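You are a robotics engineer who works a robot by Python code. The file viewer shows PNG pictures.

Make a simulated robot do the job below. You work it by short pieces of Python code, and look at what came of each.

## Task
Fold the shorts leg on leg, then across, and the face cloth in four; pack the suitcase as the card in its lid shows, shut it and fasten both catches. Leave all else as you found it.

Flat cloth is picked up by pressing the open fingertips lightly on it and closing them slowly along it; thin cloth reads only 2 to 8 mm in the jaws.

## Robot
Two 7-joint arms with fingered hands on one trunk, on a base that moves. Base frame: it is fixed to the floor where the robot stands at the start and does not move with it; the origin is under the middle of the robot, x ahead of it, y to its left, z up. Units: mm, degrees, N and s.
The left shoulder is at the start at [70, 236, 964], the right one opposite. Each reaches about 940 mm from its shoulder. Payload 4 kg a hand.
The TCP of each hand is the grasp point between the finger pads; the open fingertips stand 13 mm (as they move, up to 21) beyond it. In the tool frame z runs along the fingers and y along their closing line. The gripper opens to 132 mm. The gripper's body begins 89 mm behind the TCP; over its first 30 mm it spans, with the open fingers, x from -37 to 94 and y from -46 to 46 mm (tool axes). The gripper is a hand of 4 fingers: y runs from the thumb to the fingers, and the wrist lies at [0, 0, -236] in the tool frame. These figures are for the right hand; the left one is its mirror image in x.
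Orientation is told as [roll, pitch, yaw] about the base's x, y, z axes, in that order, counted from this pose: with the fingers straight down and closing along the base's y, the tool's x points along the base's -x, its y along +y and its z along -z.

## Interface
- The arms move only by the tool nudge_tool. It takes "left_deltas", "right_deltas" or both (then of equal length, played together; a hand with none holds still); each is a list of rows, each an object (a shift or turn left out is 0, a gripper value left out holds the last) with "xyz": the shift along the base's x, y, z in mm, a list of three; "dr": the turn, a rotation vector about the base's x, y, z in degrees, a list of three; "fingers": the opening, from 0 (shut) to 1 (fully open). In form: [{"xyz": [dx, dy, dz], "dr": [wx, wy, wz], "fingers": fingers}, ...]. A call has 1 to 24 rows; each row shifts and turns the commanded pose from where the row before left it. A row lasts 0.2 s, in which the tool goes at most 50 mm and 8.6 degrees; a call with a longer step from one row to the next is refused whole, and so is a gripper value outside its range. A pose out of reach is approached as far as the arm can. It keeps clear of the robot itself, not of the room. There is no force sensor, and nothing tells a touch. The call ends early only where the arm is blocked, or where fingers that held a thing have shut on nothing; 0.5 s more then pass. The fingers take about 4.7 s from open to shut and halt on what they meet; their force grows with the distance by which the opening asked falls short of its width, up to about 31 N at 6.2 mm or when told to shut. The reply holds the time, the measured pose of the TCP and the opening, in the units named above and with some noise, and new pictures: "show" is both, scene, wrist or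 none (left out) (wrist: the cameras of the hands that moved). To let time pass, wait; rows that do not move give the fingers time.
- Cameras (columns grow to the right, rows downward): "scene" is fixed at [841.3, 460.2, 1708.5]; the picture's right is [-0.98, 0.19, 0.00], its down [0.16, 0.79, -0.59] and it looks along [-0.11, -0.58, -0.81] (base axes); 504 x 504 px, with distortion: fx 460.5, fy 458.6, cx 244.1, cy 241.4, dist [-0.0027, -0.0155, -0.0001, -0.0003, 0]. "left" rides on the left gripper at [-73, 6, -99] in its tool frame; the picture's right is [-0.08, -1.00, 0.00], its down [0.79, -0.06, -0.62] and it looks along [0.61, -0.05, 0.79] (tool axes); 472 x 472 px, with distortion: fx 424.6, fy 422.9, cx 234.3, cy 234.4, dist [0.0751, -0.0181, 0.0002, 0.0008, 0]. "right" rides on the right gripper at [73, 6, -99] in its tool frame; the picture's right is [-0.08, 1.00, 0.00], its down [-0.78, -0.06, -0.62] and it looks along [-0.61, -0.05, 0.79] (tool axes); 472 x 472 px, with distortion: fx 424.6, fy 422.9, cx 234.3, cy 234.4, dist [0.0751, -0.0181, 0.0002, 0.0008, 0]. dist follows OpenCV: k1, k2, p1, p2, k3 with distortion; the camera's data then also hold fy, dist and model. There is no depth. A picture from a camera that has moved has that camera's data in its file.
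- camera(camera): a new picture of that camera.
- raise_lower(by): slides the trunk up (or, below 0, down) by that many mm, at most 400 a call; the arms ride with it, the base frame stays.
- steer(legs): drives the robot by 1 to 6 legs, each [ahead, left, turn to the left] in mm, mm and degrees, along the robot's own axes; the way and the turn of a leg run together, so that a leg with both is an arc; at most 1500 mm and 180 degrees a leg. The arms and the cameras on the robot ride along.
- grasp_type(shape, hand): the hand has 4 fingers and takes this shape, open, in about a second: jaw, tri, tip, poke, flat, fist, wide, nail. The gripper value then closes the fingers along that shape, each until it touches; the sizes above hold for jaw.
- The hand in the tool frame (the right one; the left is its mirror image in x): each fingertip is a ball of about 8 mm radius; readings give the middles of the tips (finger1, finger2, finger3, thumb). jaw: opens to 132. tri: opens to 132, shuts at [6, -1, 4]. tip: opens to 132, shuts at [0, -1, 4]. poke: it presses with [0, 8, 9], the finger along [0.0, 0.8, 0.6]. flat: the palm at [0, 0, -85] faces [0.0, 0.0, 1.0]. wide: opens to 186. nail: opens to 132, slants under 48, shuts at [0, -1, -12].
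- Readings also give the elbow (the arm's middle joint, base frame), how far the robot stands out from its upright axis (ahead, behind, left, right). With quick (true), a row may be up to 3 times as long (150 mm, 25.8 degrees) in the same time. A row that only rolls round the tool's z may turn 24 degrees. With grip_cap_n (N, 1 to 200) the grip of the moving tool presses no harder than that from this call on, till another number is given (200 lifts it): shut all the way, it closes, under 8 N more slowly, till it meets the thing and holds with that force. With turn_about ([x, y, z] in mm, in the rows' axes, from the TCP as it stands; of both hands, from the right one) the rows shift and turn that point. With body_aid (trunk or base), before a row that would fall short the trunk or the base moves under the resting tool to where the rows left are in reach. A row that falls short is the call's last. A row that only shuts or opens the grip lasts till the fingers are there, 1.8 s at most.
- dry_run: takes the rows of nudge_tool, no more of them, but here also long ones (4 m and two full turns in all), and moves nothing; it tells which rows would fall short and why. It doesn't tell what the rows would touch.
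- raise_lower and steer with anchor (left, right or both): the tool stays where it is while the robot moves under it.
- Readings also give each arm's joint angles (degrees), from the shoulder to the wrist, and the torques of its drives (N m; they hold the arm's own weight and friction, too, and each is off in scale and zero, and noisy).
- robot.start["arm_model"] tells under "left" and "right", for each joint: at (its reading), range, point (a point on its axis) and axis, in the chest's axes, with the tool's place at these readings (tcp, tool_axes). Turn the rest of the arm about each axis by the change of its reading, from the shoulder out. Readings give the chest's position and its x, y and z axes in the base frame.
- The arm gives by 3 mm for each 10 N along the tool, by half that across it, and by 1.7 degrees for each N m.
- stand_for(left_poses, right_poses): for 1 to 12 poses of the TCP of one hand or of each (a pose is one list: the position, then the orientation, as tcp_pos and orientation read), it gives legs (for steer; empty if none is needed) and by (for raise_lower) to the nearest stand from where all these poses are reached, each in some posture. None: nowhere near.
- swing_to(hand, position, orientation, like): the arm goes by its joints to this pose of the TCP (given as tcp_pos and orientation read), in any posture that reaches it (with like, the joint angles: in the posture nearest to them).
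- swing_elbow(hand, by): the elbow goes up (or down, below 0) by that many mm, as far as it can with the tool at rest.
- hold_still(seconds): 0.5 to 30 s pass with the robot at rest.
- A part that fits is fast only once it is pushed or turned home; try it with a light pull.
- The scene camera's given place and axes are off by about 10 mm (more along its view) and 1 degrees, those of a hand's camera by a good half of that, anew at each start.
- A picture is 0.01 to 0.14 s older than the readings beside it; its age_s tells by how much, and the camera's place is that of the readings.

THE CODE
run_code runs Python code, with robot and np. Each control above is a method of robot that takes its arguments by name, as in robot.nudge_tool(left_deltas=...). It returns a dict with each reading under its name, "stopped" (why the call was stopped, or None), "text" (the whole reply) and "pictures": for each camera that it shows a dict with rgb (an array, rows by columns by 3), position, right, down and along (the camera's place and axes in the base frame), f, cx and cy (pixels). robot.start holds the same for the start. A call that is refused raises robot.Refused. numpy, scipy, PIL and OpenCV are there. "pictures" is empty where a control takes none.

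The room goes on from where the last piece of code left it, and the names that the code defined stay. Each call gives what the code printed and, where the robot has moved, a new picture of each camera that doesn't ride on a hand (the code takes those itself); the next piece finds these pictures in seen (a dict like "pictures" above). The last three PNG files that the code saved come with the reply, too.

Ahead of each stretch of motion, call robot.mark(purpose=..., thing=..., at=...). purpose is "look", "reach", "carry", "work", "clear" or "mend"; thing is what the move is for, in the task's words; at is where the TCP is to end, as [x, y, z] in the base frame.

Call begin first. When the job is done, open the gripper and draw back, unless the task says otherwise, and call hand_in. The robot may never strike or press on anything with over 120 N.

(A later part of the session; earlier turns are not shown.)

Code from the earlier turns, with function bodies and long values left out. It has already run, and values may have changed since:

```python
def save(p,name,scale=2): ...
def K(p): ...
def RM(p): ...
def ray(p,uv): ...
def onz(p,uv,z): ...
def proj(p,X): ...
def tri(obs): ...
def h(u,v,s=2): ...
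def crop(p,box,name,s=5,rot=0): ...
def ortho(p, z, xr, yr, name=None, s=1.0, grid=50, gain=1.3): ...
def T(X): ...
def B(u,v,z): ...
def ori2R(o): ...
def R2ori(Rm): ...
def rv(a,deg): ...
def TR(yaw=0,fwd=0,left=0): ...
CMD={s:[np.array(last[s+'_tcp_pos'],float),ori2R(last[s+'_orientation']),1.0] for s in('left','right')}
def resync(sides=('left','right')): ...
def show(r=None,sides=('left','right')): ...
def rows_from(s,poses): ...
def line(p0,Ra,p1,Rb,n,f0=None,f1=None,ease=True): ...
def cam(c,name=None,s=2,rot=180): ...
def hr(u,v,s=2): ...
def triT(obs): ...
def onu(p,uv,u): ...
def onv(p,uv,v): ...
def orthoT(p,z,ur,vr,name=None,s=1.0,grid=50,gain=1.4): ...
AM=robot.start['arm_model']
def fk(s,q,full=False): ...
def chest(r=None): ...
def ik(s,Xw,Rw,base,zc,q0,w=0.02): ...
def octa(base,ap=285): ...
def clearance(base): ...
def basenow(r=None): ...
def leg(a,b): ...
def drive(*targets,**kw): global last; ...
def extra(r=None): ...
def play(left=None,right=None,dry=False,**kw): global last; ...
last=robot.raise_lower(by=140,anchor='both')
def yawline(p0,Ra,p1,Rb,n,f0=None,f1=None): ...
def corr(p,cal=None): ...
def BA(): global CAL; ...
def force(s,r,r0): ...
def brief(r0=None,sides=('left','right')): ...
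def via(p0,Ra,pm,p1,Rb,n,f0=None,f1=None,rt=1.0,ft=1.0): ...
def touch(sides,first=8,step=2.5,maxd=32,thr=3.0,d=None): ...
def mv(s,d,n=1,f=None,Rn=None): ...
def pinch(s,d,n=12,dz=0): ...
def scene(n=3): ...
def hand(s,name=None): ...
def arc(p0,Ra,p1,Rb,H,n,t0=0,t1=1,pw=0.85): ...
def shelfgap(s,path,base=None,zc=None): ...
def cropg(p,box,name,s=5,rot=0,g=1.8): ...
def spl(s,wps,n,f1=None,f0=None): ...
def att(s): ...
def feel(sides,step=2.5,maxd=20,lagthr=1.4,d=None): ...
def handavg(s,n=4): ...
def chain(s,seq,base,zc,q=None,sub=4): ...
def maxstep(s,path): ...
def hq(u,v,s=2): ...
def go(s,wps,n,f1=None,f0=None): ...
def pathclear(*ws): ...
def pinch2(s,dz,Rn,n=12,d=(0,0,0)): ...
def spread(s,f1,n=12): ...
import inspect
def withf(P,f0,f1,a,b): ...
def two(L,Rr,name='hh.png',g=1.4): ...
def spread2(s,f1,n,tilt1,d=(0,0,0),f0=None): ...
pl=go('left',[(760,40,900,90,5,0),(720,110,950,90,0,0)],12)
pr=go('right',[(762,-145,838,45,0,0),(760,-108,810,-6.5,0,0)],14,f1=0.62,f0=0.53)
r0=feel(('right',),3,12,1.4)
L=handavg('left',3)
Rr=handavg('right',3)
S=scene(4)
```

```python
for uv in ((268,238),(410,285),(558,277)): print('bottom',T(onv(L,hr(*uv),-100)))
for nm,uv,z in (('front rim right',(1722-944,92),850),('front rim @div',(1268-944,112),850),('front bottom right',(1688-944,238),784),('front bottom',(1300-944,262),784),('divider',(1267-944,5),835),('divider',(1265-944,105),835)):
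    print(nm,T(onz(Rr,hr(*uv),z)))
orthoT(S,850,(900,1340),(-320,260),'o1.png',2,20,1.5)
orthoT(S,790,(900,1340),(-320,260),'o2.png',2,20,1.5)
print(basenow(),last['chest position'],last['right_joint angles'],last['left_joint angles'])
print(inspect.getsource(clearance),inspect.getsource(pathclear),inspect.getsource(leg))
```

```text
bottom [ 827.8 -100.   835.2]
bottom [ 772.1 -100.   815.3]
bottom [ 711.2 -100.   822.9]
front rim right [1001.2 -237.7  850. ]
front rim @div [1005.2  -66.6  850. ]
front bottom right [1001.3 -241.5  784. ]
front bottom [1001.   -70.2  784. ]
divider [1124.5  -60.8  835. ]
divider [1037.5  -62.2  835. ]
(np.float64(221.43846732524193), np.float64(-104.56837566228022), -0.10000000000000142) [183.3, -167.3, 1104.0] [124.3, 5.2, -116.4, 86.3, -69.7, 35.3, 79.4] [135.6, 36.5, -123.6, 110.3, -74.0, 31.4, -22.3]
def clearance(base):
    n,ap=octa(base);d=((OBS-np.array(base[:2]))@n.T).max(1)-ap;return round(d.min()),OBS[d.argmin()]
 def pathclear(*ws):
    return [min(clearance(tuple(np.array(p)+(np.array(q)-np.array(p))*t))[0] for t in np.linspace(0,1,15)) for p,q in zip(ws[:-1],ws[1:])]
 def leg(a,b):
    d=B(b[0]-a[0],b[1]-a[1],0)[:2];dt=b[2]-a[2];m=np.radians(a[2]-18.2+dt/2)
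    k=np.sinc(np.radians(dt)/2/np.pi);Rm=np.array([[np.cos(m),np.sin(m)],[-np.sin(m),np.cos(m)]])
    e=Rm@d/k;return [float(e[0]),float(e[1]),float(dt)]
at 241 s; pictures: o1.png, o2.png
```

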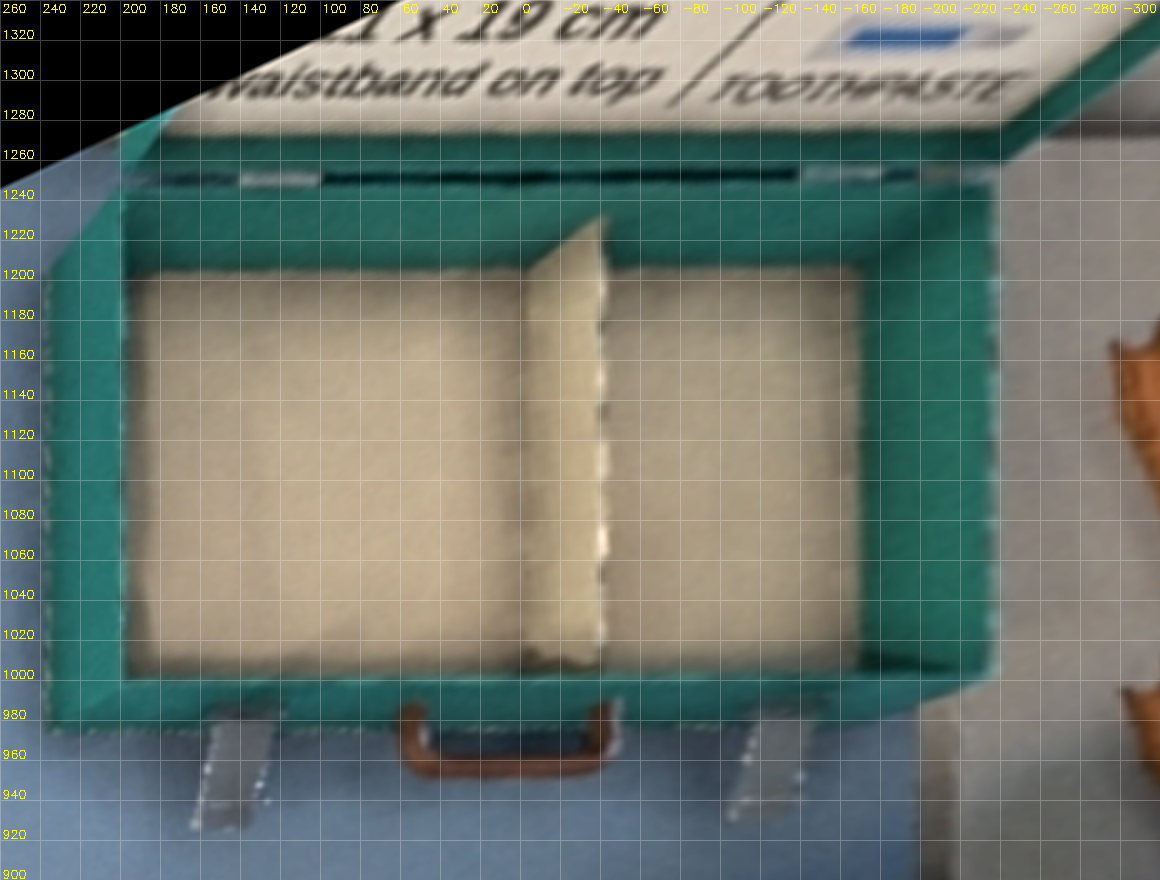

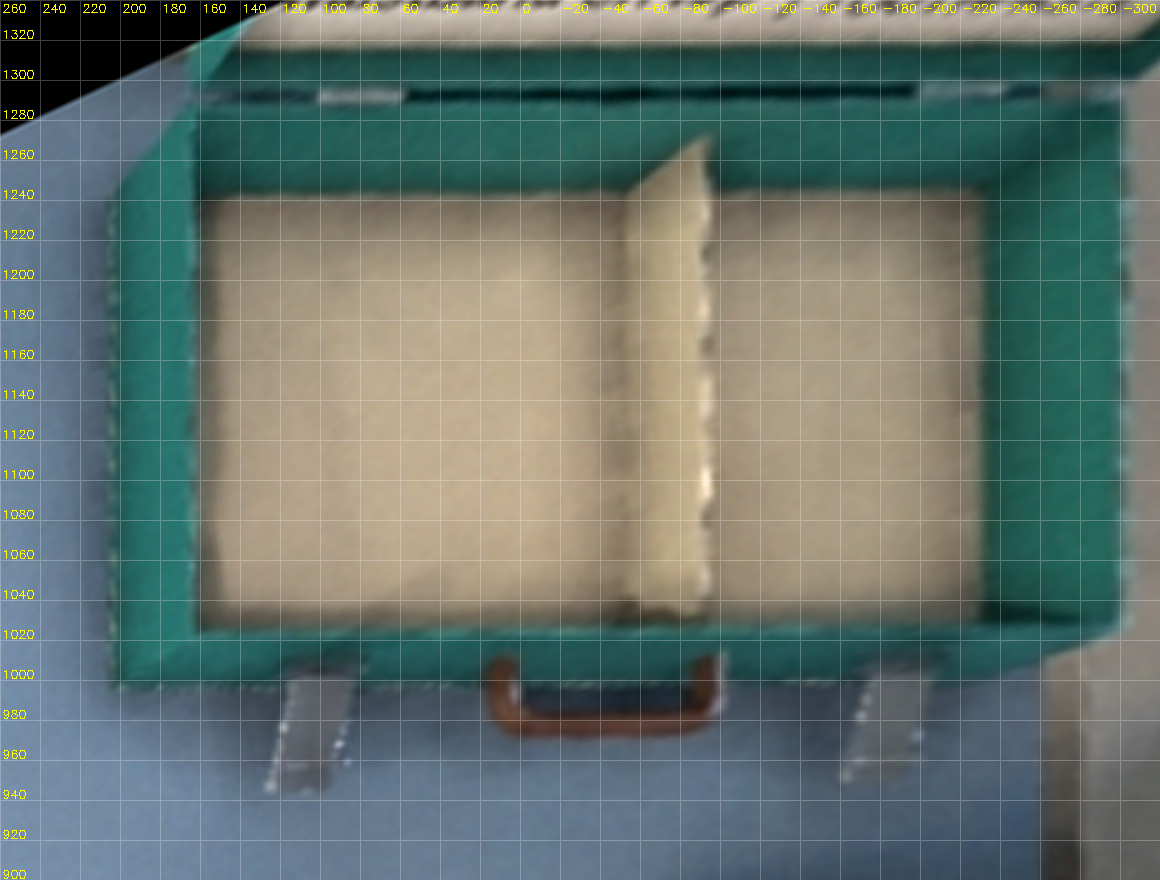

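```python
seq=[(1000,-147,990,90,15,0),(1190,-147,905,90,22,0),(1226,-147,895,90,25,0),(1140,-147,813,90,35,0),(1100,-147,860,90,35,0)]
for base in ((275,-100,45),(290,-120,45),(300,-150,45),(270,-50,45),(300,-130,60)):
  for zc in (1104,):
    print(base,zc,clearance(base),pathclear(basenow(),base))
    chain('right',seq,base,zc)
print(AM['right']['range'])
```

```text
(275, -100, 45) 1104 (21, array([580.5,  10.9])) [20]
   [1000. -147.  990.   90.   15.    0.] [ 152.7   64.7 -145.    94.9  -82.     9.8  -24.8] 61.1 [ 775.1 -366.3 1239.4]
   [1190. -147.  905.   90.   22.    0.] [ 125.7   54.  -145.    56.8  -63.6   14.9  -43. ] 16.3 [ 816.3 -274.3 1212. ]
   [1226. -147.  895.   90.   25.    0.] [ 119.1   50.7 -145.    47.6  -58.    17.7  -44.3] 0 [ 824.3 -248.2 1196.4]
   [1140. -147.  813.   90.   35.    0.] [ 127.1   70.9 -145.    89.   -53.   -18.4  -31.7] 0 [ 801.5 -362.7 1163. ]
   [1100. -147.  860.   90.   35.    0.] [ 137.1   76.  -143.1   98.7  -65.7  -22.2  -28.6] 0 [ 786.3 -392.3 1162.4]
(290, -120, 45) 1104 (10, array([585.3, -31.5])) [8]
   [1000. -147.  990.   90.   15.    0.] [ 153.3   62.6 -145.    99.   -82.    11.1  -19.6] 47.6 [ 788.1 -379.7 1250.1]
   [1190. -147.  905.   90.   22.    0.] [ 127.3   53.7 -145.    61.7  -64.1   12.9  -39. ] 11.9 [ 829.2 -295.2 1217.8]
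   [1226. -147.  895.   90.   25.    0.] [ 121.4   51.  -145.    53.5  -58.7   14.8  -40.5] 0 [ 836.7 -272.1 1204.3]
   [1140. -147.  813.   90.   35.    0.] [ 126.8   68.9 -145.    91.8  -54.2  -19.6  -27.2] 0 [ 819.8 -372.6 1169.2]
   [1100. -147.  860.   90.   35.    0.] [ 136.4   73.2 -143.4  101.5  -66.3  -22.2  -23.2] 0 [ 806.  -399.9 1173. ]
(300, -150, 45) 1104 (0, array([585.3, -31.5])) [0]
   [1000. -147.  990.   90.   15.    0.] [ 153.5   59.  -145.   101.7  -82.    13.4  -14.7] 23.5 [ 795.3 -395.8 1267.4]
   [1190. -147.  905.   90.   22.    0.] [ 126.8   51.1 -145.    63.7  -63.7   13.1  -34.7] 0 [ 839.4 -310.  1223.6]
   [1226. -147.  895.   90.   25.    0.] [ 121.3   48.6 -145.    55.6  -58.8   14.3  -36.5] 0 [ 846.2 -288.6 1209.4]
   [1140. -147.  813.   90.   35.    0.] [ 125.1   64.1 -145.    92.6  -54.4  -19.2  -21.5] 0 [ 836.9 -377.1 1180.5]
   [1100. -147.  860.   90.   35.    0.] [ 134.3   67.4 -143.9  102.3  -65.4  -20.9  -16.9] 0 [ 824.4 -402.5 1191.6]
(270, -50, 45) 1104 (21, array([575.8,  53.4])) [18]
   [1000. -147.  990.   90.   15.    0.] [ 152.4   69.3 -145.    89.4  -82.     7.2  -33.3] 102.5 [ 771.1 -332.9 1216.2]
   [1190. -147.  905.   90.   22.    0.] [ 128.    59.  -145.    55.7  -64.9   13.6  -49.4] 41.7 [ 807.4 -253.8 1204.4]
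   [1226. -147.  895.   90.   25.    0.] [ 120.8   55.4 -144.9   46.6  -58.6   17.2  -50.2] 0 [ 817.  -226.2 1191.4]
   [1140. -147.  813.   90.   35.    0.] [ 131.7   79.4 -145.    88.6  -54.2  -19.9  -41. ] 0 [ 778.2 -353.3 1139.5]
   [1100. -147.  860.   90.   35.    0.] [ 141.1   86.2 -140.2   98.1  -69.4  -25.4  -38.8] 0 [ 760.5 -381.1 1122.6]
(300, -130, 60) 1104 (10, array([590., -74.])) [10]
   [1000. -147.  990.   90.   15.    0.] [ 162.1   43.  -145.   142.   -82.    17.    43.7] 245.3 [ 784.3 -210.2 1350.2]
   [1190. -147.  905.   90.   22.    0.] [ 151.2   81.6 -145.    66.5  -82.    -9.8  -50.2] 142.7 [ 860.7 -312.2 1152.3]
   [1226. -147.  895.   90.   25.    0.] [ 147.2   80.6 -145.    63.   -75.6   -9.3  -52.6] 1.4 [ 862.8 -306.1 1153.2]
   [1140. -147.  813.   90.   35.    0.] [ 147.6  109.3 -133.4   97.3  -79.8  -42.   -45.5] 0 [ 812.4 -384.7 1014.1]
   [1100. -147.  860.   90.   35.    0.] [104.2 103.9 -96.2 108.9 -82.  -32.1 -29.6] 0 [ 810.9 -405.9 1088. ]
[[-66.0, 170.0], [-23.0, 147.0], [-147.0, 147.0], [2.0, 144.0], [-84.0, 84.0], [-115.0, 115.0], [-172.0, 172.0]]
at 241 s; pictures: none, as the robot has not moved
```

```python
seq2=seq+[(900,60,960,90,10,45),(813,180,860,90,0,80),(813,240,850,90,0,80),(813,240,900,90,0,80),(1035,-147,900,90,10,0),(1035,-147,812,90,5,-10)]
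for base in ((270,-130,25),(280,-170,25),(270,-110,15),(285,-200,35)):
  for zc in (1104,):
    print(base,zc,clearance(base),pathclear(basenow(),base))
    chain('right',seq2,base,zc)
```

```text
(270, -130, 25) 1104 (29, array([590., -74.])) [29]
   [1000. -147.  990.   90.   15.    0.] [ 137.9   26.3 -145.    82.1  -61.7   31.   -17.4] 0 [ 699.6 -341.7 1324.7]
   [1190. -147.  905.   90.   22.    0.] [ 101.3   11.4 -145.    17.3  -57.    39.   -41.9] 12.3 [ 762.3 -216.9 1147.9]
   [1226. -147.  895.   90.   25.    0.] [  98.5   12.  -145.    15.1  -50.    35.9  -39.2] 24.5 [ 764.8 -219.4 1131. ]
   [1140. -147.  813.   90.   35.    0.] [ 108.    29.6 -136.8   67.2  -45.5   -3.4  -23. ] 3.4 [ 770.7 -325.1 1180.3]
   [1100. -147.  860.   90.   35.    0.] [ 116.3   33.5 -135.7   79.9  -51.7   -6.4  -19. ] 0 [ 757.6 -353.8 1219.1]
   [900.  60. 960.  90.  10.  45.] [ 115.7   46.4 -113.5  103.9  -35.4    8.3    4.5] 0 [ 745.6 -423.8 1206.9]
   [813. 180. 860.  90.   0.  80.] [  79.8   39.8 -111.    98.7   14.8    5.1  -12.8] 0 [ 768.  -378.1 1043.5]
   [813. 240. 850.  90.   0.  80.] [  78.    30.1 -109.3   89.6   14.4    4.1  -11. ] 0 [ 771.  -320.4 1029.4]
   [813. 240. 900.  90.   0.  80.] [  83.    32.2 -107.6   94.1   10.5    2.1   -7.8] 0 [ 775.8 -330.2 1057.9]
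   [1035. -147.  900.   90.   10.    0.] [ 123.1   25.3 -143.    69.1  -60.2   31.5  -23.3] 0 [ 742.6 -314.6 1260.1]
   [1035. -147.  812.   90.    5.  -10.] [ 108.5   15.  -145.    52.7  -66.    34.5  -29.1] 0 [ 760.7 -241.  1188.8]
(280, -170, 25) 1104 (37, array([590., -74.])) [37]
   [1000. -147.  990.   90.   15.    0.] [ 137.2   21.1 -145.    81.3  -59.4   33.1  -12.4] 0 [ 706.4 -350.8 1330.1]
   [1190. -147.  905.   90.   22.    0.] [ 101.3    8.  -145.    17.6  -57.4   38.5  -38.7] 13.6 [ 765.8 -237.4 1148.3]
   [1226. -147.  895.   90.   25.    0.] [  98.6    8.7 -145.    15.4  -50.7   35.2  -36.4] 25.6 [ 768.7 -240.5 1131.7]
   [1140. -147.  813.   90.   35.    0.] [ 107.2   24.7 -136.2   65.6  -47.1   -3.1  -19.4] 5.1 [ 780.4 -335.  1179.9]
   [1100. -147.  860.   90.   35.    0.] [ 115.3   28.3 -134.7   78.4  -53.1   -5.8  -15. ] 0 [ 769.3 -361.8 1220.4]
   [900.  60. 960.  90.  10.  45.] [ 113.8   40.7 -111.3  101.5  -35.6    6.1    7.3] 0 [ 764.9 -429.3 1208.9]
   [813. 180. 860.  90.   0.  80.] [  78.8   33.9 -109.3   95.2   13.9    2.5  -12. ] 0 [ 781.3 -383.1 1036.1]
   [813. 240. 850.  90.   0.  80.] [  77.1   24.1 -107.7   85.    13.3    2.6  -10.3] 0 [ 778.  -324.4 1022.4]
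   [813. 240. 900.  90.   0.  80.] [  82.    26.1 -106.    89.6    9.4    0.5   -7.1] 0 [ 784.5 -333.5 1051.3]
   [1035. -147.  900.   90.   10.    0.] [ 121.7   21.2 -141.1   67.8  -60.8   32.   -20.1] 0 [ 752.1 -328.2 1258.7]
   [1035. -147.  812.   90.    5.  -10.] [ 107.2   10.  -145.    49.7  -66.6   36.8  -26.8] 0 [ 763.9 -251.  1183.2]
(270, -110, 15) 1104 (33, array([590., -74.])) [33]
   [1000. -147.  990.   90.   15.    0.] [ 133.5   13.3 -145.    73.2  -54.8   37.9  -17.9] 0 [ 668.4 -311.8 1321.9]
   [1190. -147.  905.   90.   22.    0.] [ 100.     2.2 -145.    16.6  -50.1   38.7  -38. ] 32.8 [ 729.7 -225.7 1140.4]
   [1226. -147.  895.   90.   25.    0.] [  97.2    2.8 -145.    14.5  -43.6   34.9  -35.7] 46.4 [ 731.9 -228.8 1123.6]
   [1140. -147.  813.   90.   35.    0.] [ 103.7   14.5 -137.    54.5  -42.7    4.1  -25. ] 25.3 [ 738.7 -297.1 1164.2]
   [1100. -147.  860.   90.   35.    0.] [ 112.6   19.4 -135.    69.9  -47.7   -0.1  -20.8] 0 [ 727.  -329.5 1213.6]
   [900.  60. 960.  90.  10.  45.] [ 111.7   34.4 -109.8   96.2  -33.8   12.5    1.9] 0 [ 715.9 -412.6 1207.8]
   [813. 180. 860.  90.   0.  80.] [  77.4   29.2 -106.3   91.9    9.5   10.6  -13.9] 0 [ 730.9 -378.9 1027.5]
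   [813. 240. 850.  90.   0.  80.] [  75.7   19.5 -105.1   82.5    9.2   10.   -12.8] 0 [ 732.7 -320.7 1014. ]
   [813. 240. 900.  90.   0.  80.] [  80.4   21.4 -103.2   87.1    5.8    7.8   -9.6] 0 [ 738.9 -329.9 1042.3]
   [1035. -147.  900.   90.   10.    0.] [ 118.4   10.3 -145.    57.4  -55.2   40.3  -24.7] 0 [ 711.8 -281.6 1247.1]
   [1035. -147.  812.   90.    5.  -10.] [  97.3   -3.4 -145.    23.5  -74.4   42.4  -45.7] 3.5 [ 720.2 -193.5 1123.7]
(285, -200, 35) 1104 (33, array([600., -95.])) [33]
   [1000. -147.  990.   90.   15.    0.] [ 141.2   33.3 -144.3   88.5  -67.7   26.6  -11.3] 0 [ 745.7 -379.5 1323.2]
   [1190. -147.  905.   90.   22.    0.] [ 109.3   22.2 -145.    34.5  -59.    31.7  -34. ] 0 [ 801.5 -265.7 1189.6]
   [1226. -147.  895.   90.   25.    0.] [ 100.    17.4 -145.    15.9  -57.3   35.4  -39.5] 5.8 [ 800.3 -232.9 1138.7]
   [1140. -147.  813.   90.   35.    0.] [ 111.    38.2 -136.4   75.6  -51.    -9.6  -17. ] 0 [ 814.2 -358.6 1186.4]
   [1100. -147.  860.   90.   35.    0.] [ 118.7   41.1 -135.2   86.7  -58.3  -11.5  -12.3] 0 [ 803.5 -382.9 1218.5]
   [900.  60. 960.  90.  10.  45.] [ 117.7   51.2 -114.5  108.   -38.3    1.7   10.3] 0 [ 798.9 -436.5 1204.9]
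   [813. 180. 860.  90.   0.  80.] [  81.1   42.9 -113.8  100.8   18.7   -3.3  -11.3] 0 [ 819.  -376.9 1050.2]
   [813. 240. 850.  90.   0.  80.] [  79.3   33.2 -111.8   90.6   17.9   -3.4   -8.7] 0 [ 815.4 -318.8 1036.8]
   [813. 240. 900.  90.   0.  80.] [  84.4   35.4 -110.2   95.2   13.3   -5.4   -5.6] 0 [ 820.8 -328.8 1065.5]
   [1035. -147.  900.   90.   10.    0.] [ 125.5   35.2 -139.1   77.   -67.    24.1  -18.2] 0 [ 788.4 -359.1 1257.8]
   [1035. -147.  812.   90.    5.  -10.] [ 112.4   24.5 -143.5   63.6  -67.5   29.1  -20.6] 0 [ 800.8 -281.3 1205.7]
at 241 s; pictures: none, as the robot has not moved
```

```python
robot.mark(purpose='carry',thing='face cloth',at=list(B(1150,-147,812)))
print(pathclear(basenow(),(280,-175,36)))
drive((280,-175,36))
print(att('right'),att('left'))
P=go('right',[(860,20,965,60,12,0),(1010,-110,985,85,22,0),(1130,-147,965,90,27,0)],14)
print(shelfgap('right',P));play(right=P,dry=True)
```

```text
[21]
[[34.57404567278519, -86.47460414552506, 36.1]] -> [ 278.2 -169.9   36.2] (22, array([600., -95.])) None
(np.float64(720.434101080602), np.float64(146.02190246735225), np.float64(925.4), np.float64(36.40000575965135), np.float64(0.09753666410224679), np.float64(-0.30080989873845976)) (np.float64(554.6753305966535), np.float64(294.79232966190483), np.float64(949.4), np.float64(126.50057915494158), np.float64(0.3601210123927612), np.float64(0.017677528288461832))
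-6
every row is in reach
at 244 s; pictures: scene
```

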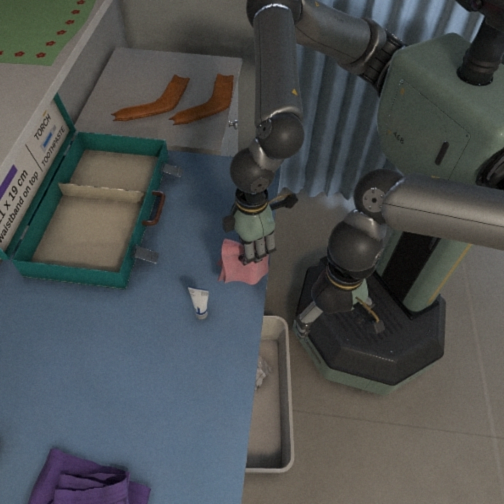

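```python
for wps in ([(860,20,960,60,18,0),(990,-110,972,85,35,0),(1100,-147,945,90,38,0),(1190,-147,903,90,33,0)],
            [(860,20,960,60,20,0),(985,-110,970,85,38,0),(1090,-147,945,90,40,0),(1180,-147,903,90,35,0)]):
    P=go('right',wps,18)
    print(len(P),shelfgap('right',P),[tuple(np.round(T(p)[[0,2]])) for p,_,_ in P])
play(right=P,dry=True)
```

```text
18 41 [(np.float64(735.0), np.float64(930.0)), (np.float64(753.0), np.float64(936.0)), (np.float64(774.0), np.float64(942.0)), (np.float64(797.0), np.float64(948.0)), (np.float64(821.0), np.float64(953.0)), (np.float64(847.0), np.float64(958.0)), (np.float64(874.0), np.float64(962.0)), (np.float64(899.0), np.float64(965.0)), (np.float64(925.0), np.float64(969.0)), (np.float64(952.0), np.float64(971.0)), (np.float64(981.0), np.float64(972.0)), (np.float64(1015.0), np.float64(970.0)), (np.float64(1052.0), np.float64(960.0)), (np.float64(1087.0), np.float64(949.0)), (np.float64(1119.0), np.float64(938.0)), (np.float64(1147.0), np.float64(926.0)), (np.float64(1170.0), np.float64(914.0)), (np.float64(1190.0), np.float64(903.0))]
18 49 [(np.float64(735.0), np.float64(930.0)), (np.float64(753.0), np.float64(936.0)), (np.float64(773.0), np.float64(942.0)), (np.float64(796.0), np.float64(948.0)), (np.float64(820.0), np.float64(953.0)), (np.float64(845.0), np.float64(958.0)), (np.float64(871.0), np.float64(961.0)), (np.float64(896.0), np.float64(964.0)), (np.float64(921.0), np.float64(967.0)), (np.float64(946.0), np.float64(969.0)), (np.float64(974.0), np.float64(970.0)), (np.float64(1007.0), np.float64(968.0)), (np.float64(1043.0), np.float64(960.0)), (np.float64(1078.0), np.float64(949.0)), (np.float64(1109.0), np.float64(938.0)), (np.float64(1137.0), np.float64(926.0)), (np.float64(1161.0), np.float64(914.0)), (np.float64(1180.0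), np.float64(903.0))]
every row is in reach
at 244 s; pictures: scene
```

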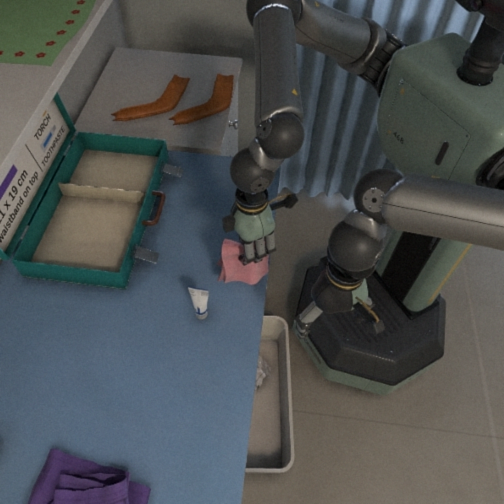

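```python
P=go('right',[(860,10,960,60,18,0),(985,-120,972,85,35,0),(1095,-147,948,90,37,0),(1185,-147,905,90,32,0)],18)
print(shelfgap('right',P))
play(right=P)
brief(None,('right',))
S=scene(6);Rr=handavg('right',3)
cropg(S,(20,90,200,270),'o1.png',6,0,1.4)
cropg(Rr,(0,0,472,472),'o2.png',2,180,1.4)
```

```text
37
r T [1184.6 -146.8  904.2] err [-0.4  0.2 -0.8] gap 7.4 F  tipz [2.8 5.5 4.3 2. ] tipy [  7.   14.1   7.3 -10. ]
at 249 s; pictures: scene, o1.png, o2.png
```

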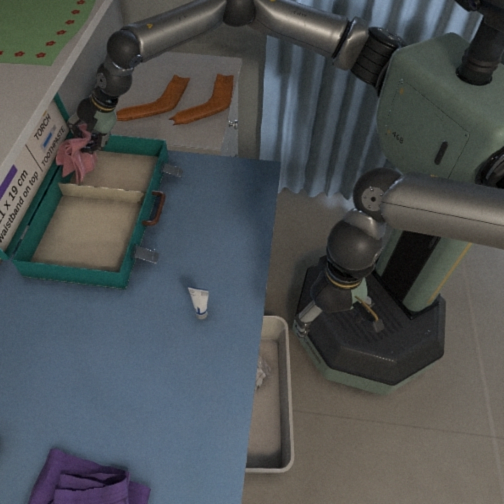

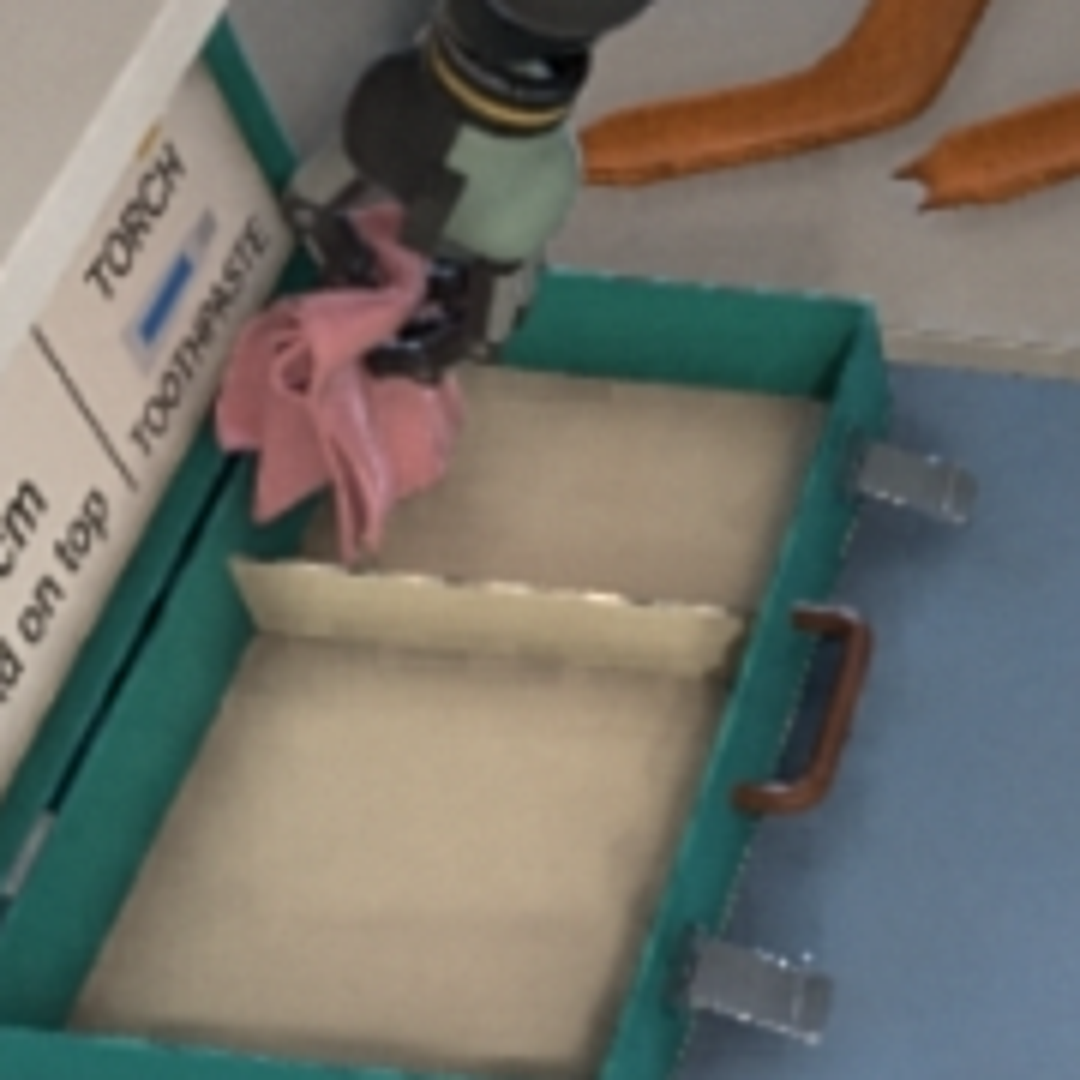

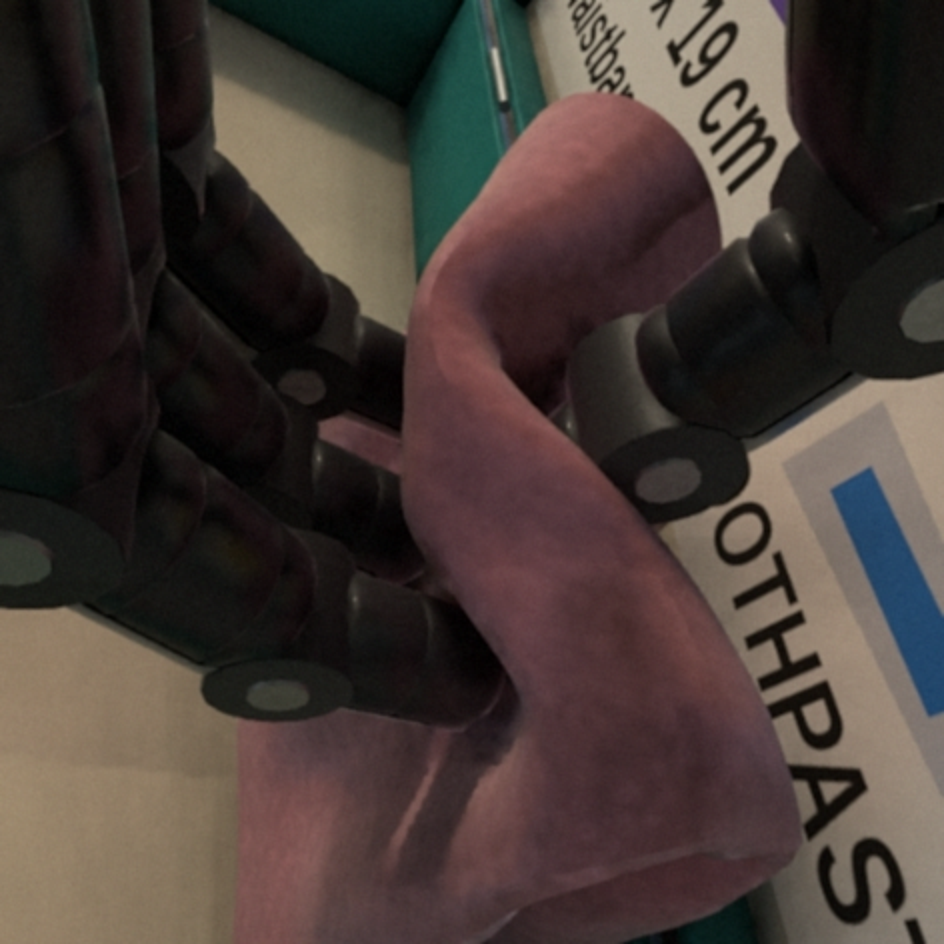

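```python
def sc(a,b,x0=20,y0=90,s=6): return (x0+a/s-0.5,y0+b/s-0.5)
for nm,uv in (('farL',(262,522)),('nearL',(350,562)),('nearL2',(378,550)),('farR?',(222,440)),('near bulge',(455,440)),('apexL',(305,310))):
    print(nm,[T(onv(S,sc(*uv),v)) for v in (-90,-110,-150,-190)])
orthoT(S,790,(1000,1340),(-320,0),'o1.png',3,20,1.5)
```

```text
farL [array([1246.2,  -90. ,  820. ]), array([1261.1, -110. ,  797.5]), array([1291. , -150. ,  752.6]), array([1320.9, -190. ,  707.7])]
nearL [array([1212. ,  -90. ,  799.4]), array([1226. , -110. ,  776.5]), array([1254.1, -150. ,  730.5]), array([1282.3, -190. ,  684.5])]
nearL2 [array([1196.1,  -90. ,  809.5]), array([1209.7, -110. ,  786.7]), array([1237.1, -150. ,  741.3]), array([1264.4, -190. ,  695.8])]
farR? [array([1247.9,  -90. ,  869.6]), array([1262.9, -110. ,  848.4]), array([1292.8, -150. ,  806. ]), array([1322.8, -190. ,  763.6])]
near bulge [array([1141.,  -90.,  884.]), array([1153.3, -110. ,  863.1]), array([1177.8, -150. ,  821.5]), array([1202.3, -190. ,  779.8])]
apexL [array([1186. ,  -90. ,  949.8]), array([1199.4, -110. ,  930.7]), array([1226.2, -150. ,  892.4]), array([1253., -190.,  854.])]
at 249 s; pictures: o1.png
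```

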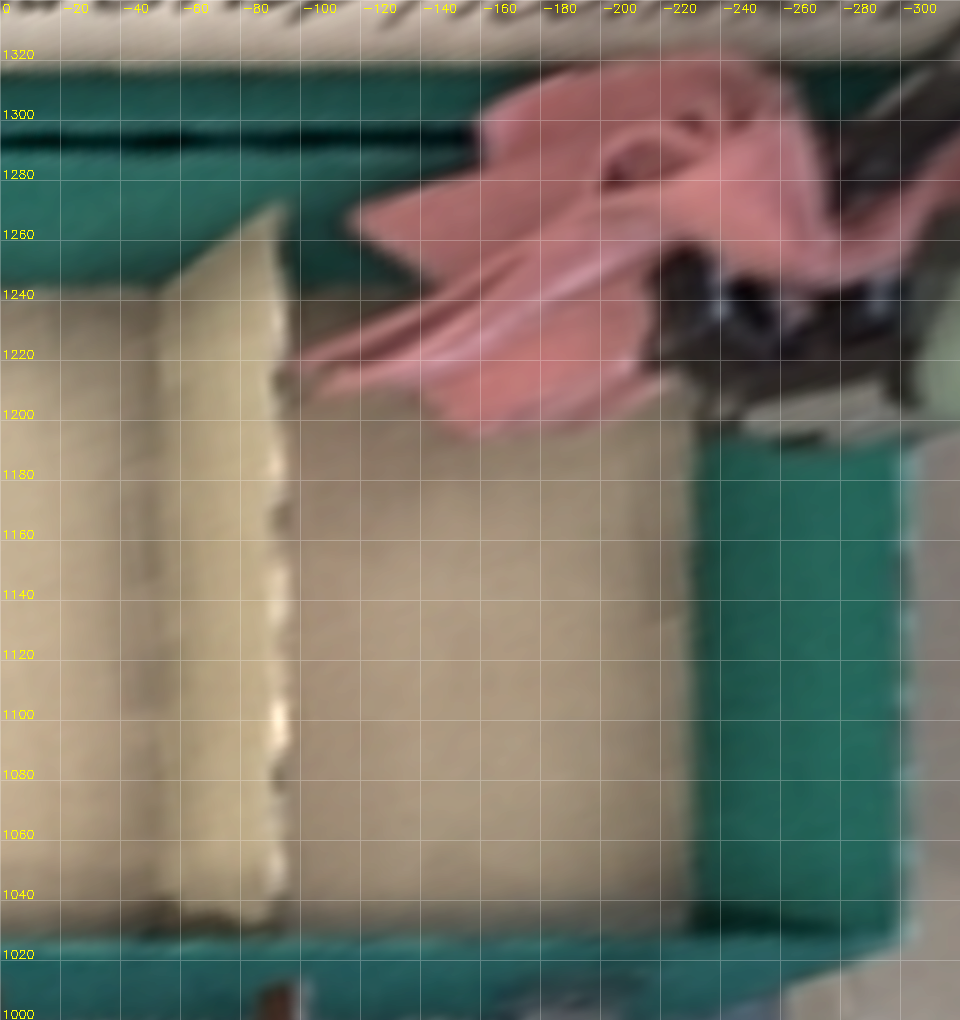

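```python
P=go('right',[(1206,-147,895,90,38,0),(1192,-147,872,90,40,0),(1166,-147,843,90,40,0),(1143,-147,818,90,40,0)],14)
print(shelfgap('right',P))
play(right=P)
brief(None,('right',))
S=scene(6);Rr=handavg('right',3)
cropg(S,(20,90,200,270),'o1.png',6,0,1.4)
cropg(Rr,(0,0,472,472),'o2.png',2,180,1.4)
orthoT(S,798,(1000,1340),(-320,0),'o3.png',3,20,1.5)
```

```text
39
r T [1142.4 -146.5  817.6] err [-0.6  0.5 -0.4] gap 7.3 F  tipz [2.8 5.5 4.3 2. ] tipy [  7.   14.1   7.3 -10. ]
at 252 s; pictures: scene, o1.png, o2.png, o3.png
```

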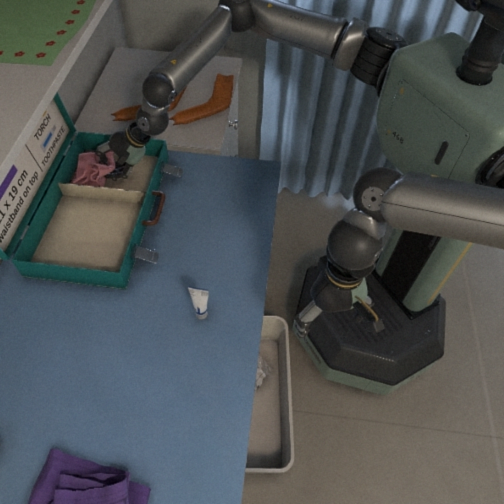

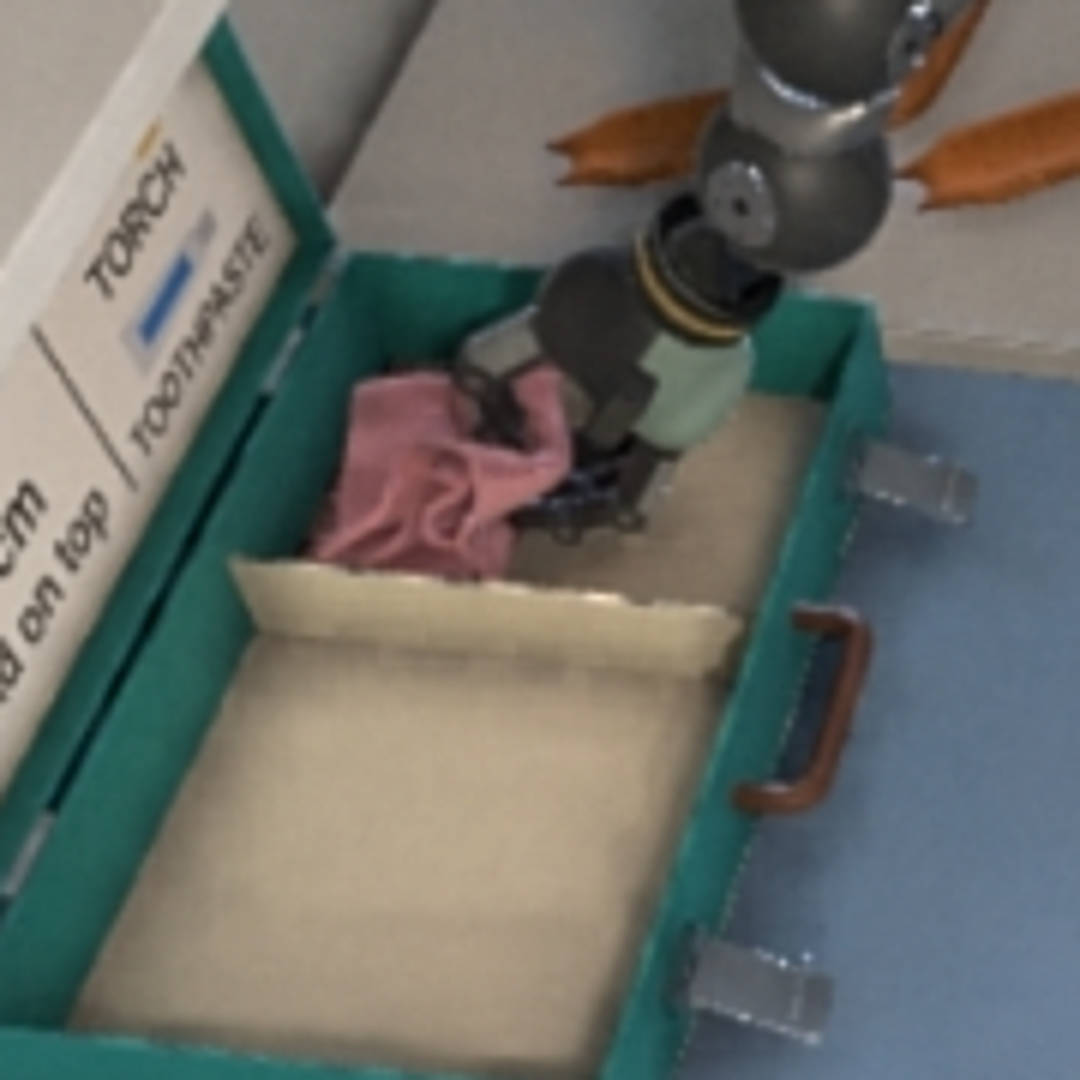

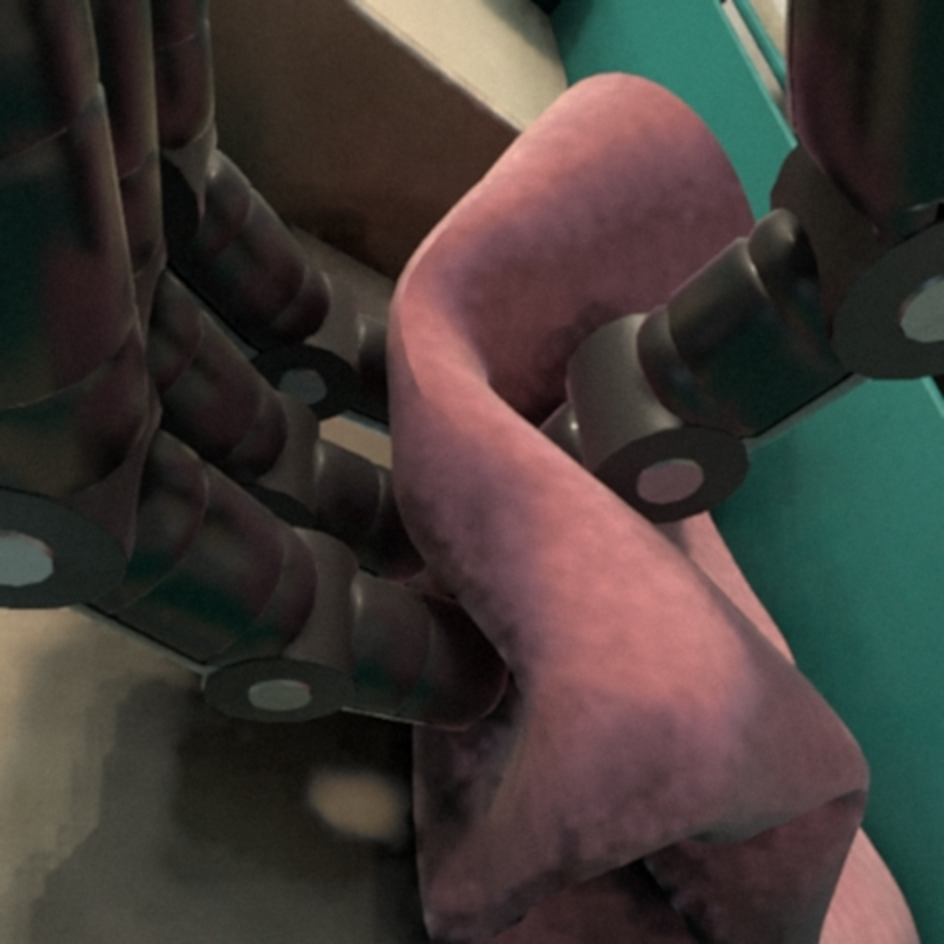

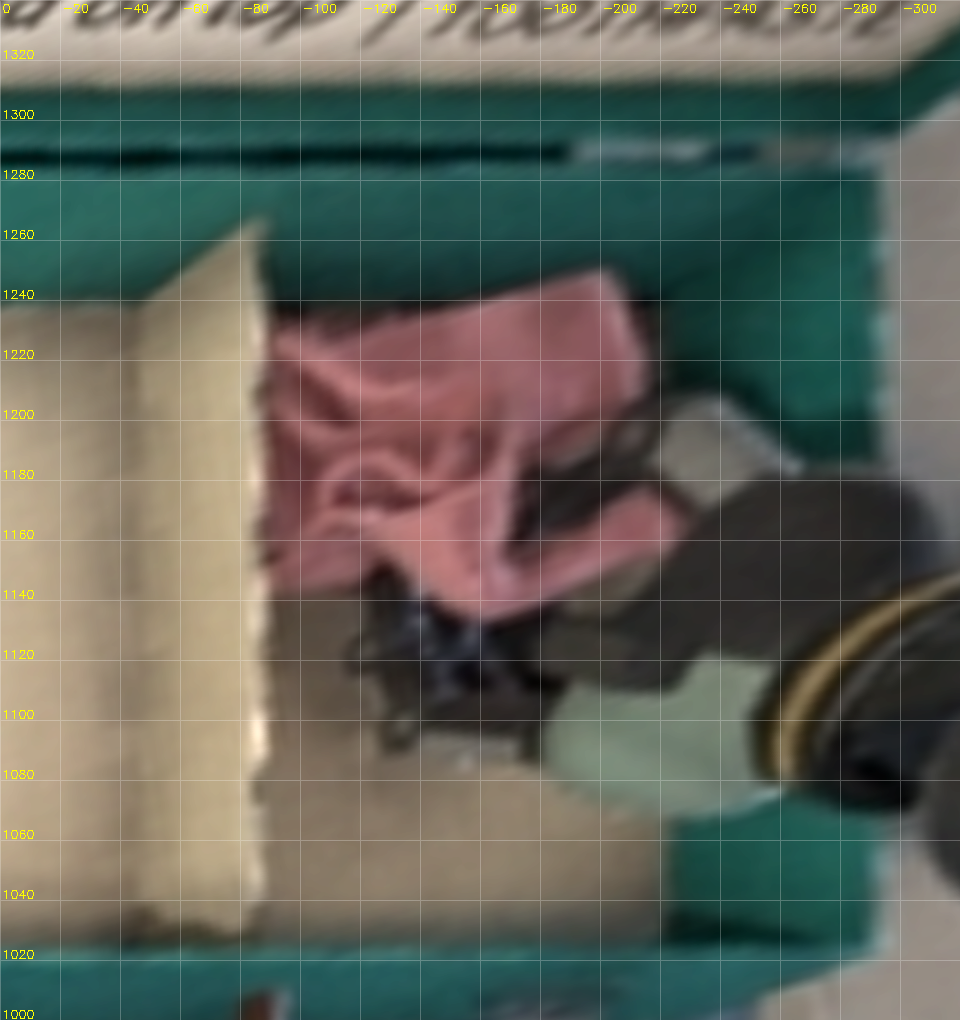

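```python
def thumbpath(s,wps,n):
    "wps: (u,v,z of the thumb tip, yaw,fwd,left, opening); linear between"
    p,Rm,f=CMD[s];a=att(s);w0=list(T(p+Rm@np.array([0,-10-66*f,3])))+list(a[3:])+[f]
    W=np.array([w0]+[list(w) for w in wps],float);out=[]
    ns=n if hasattr(n,'__len__') else [n]*len(wps)
    for k in range(len(wps)):
        for i in range(1,ns[k]+1):
            w=W[k]+(W[k+1]-W[k])*i/ns[k];Rn=TR(*w[3:6])
            out.append((B(*w[:3])-Rn@np.array([0,-10-66*w[6],3]),Rn,float(w[6])))
    return out
robot.mark(purpose='clear',thing='face cloth',at=list(B(1115,-147,815)))
P=thumbpath('right',[(1143,-147,824,90,25,0,0.25)],7)
P=P+[P[-1]]*2
play(right=P)
brief(None,('right',))
S=scene(6);Rr=handavg('right',3)
cropg(S,(40,120,160,220),'o1.png',9,0,1.4)
cropg(Rr,(0,0,472,472),'o2.png',2,180,1.4)
```

```text
r T [1117.3 -146.3  815.7] err [-0.4  0.7  0.2] gap 31.6 F  tipz [4.3 5.5 5.1 4.4] tipy [ 23.8  25.   23.8 -26.4]
at 254 s; pictures: scene, o1.png, o2.png
```

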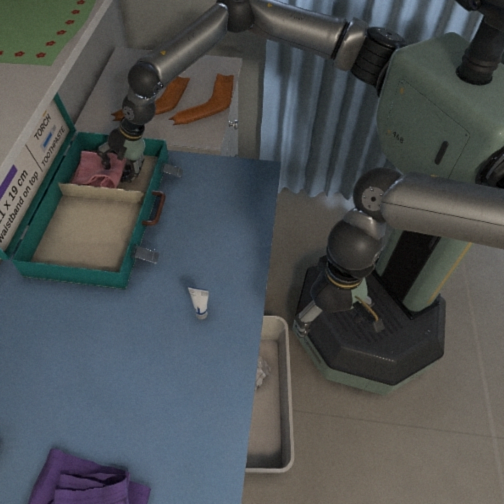

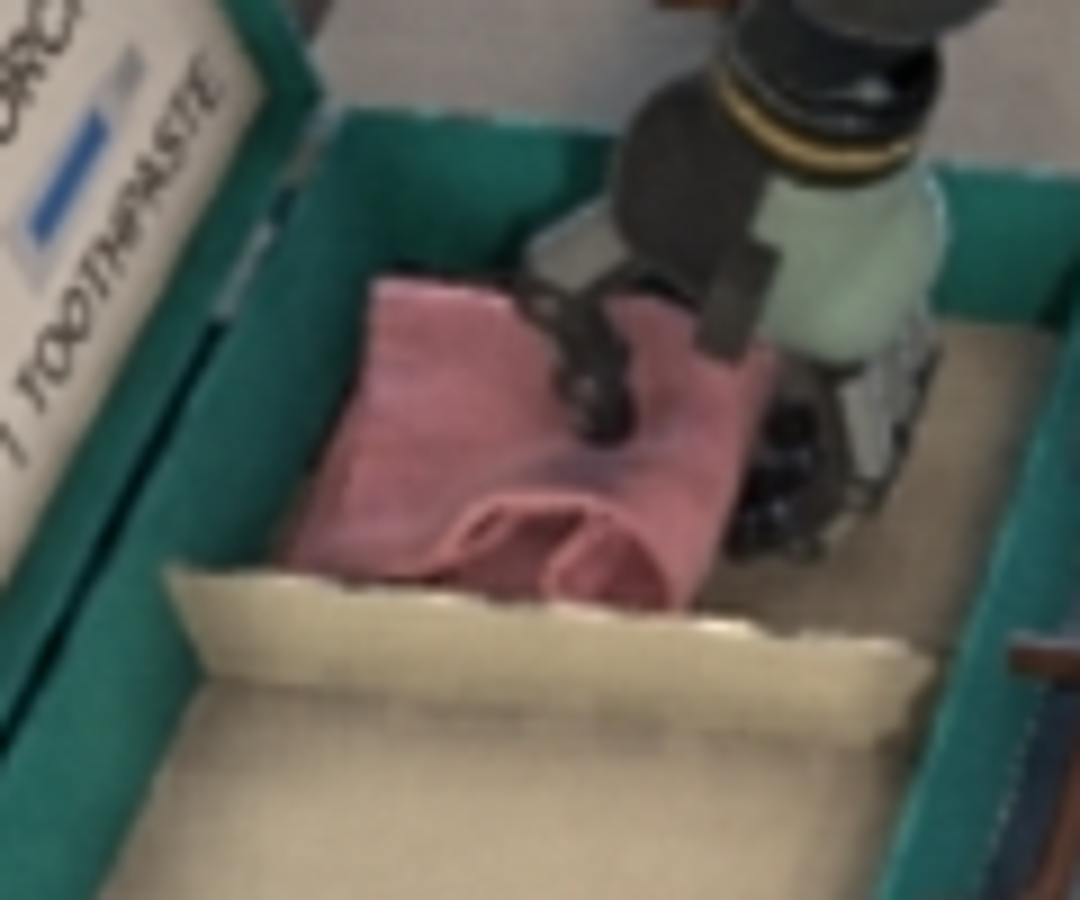

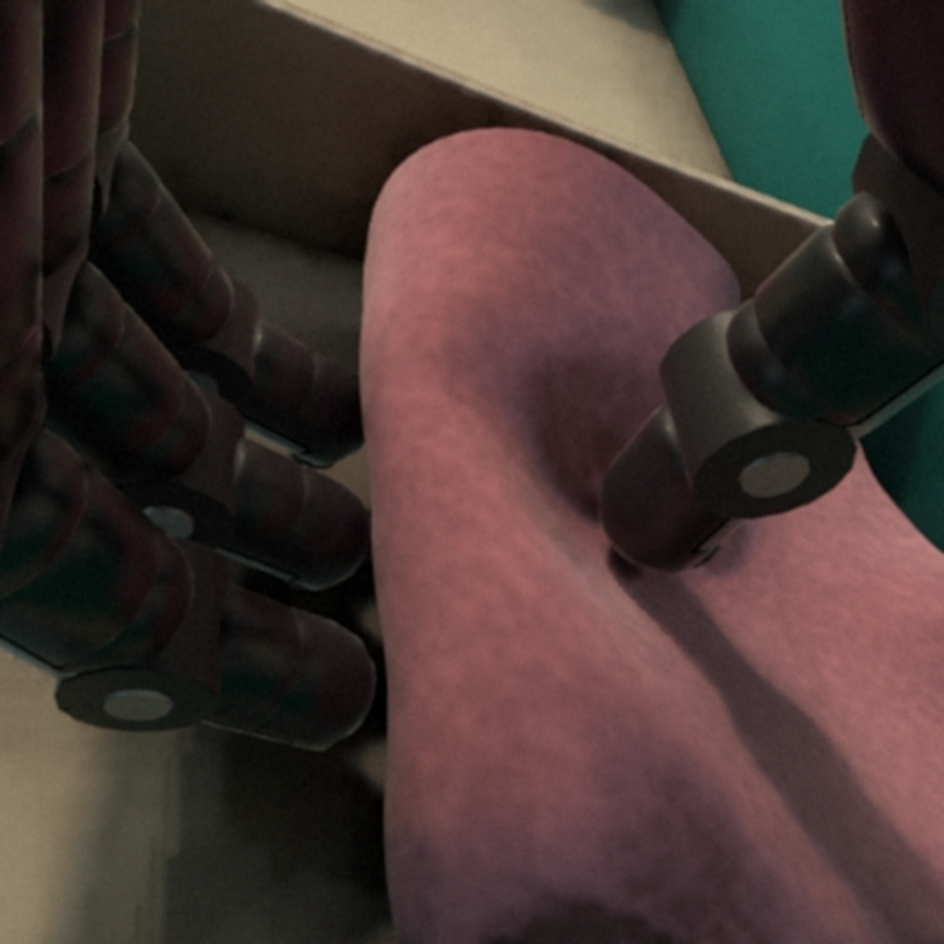

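```python
robot.mark(purpose='clear',thing='face cloth',at=list(B(1090,-140,900)))
P=go('right',[(1106,-147,826,90,25,0),(1092,-140,895,90,25,0)],7,f1=0.45,f0=0.25)
print(shelfgap('right',P))
play(right=P)
S=scene(8);Rr=handavg('right',3)
cropg(S,(40,120,160,220),'o1.png',9,0,1.4)
cropg(Rr,(0,0,472,472),'o2.png',2,180,1.4)
orthoT(Rr,800,(1000,1280),(-280,0),'o3.png',3,20,1.5)
```

```text
40
at 256 s; pictures: scene, o1.png, o2.png, o3.png
```

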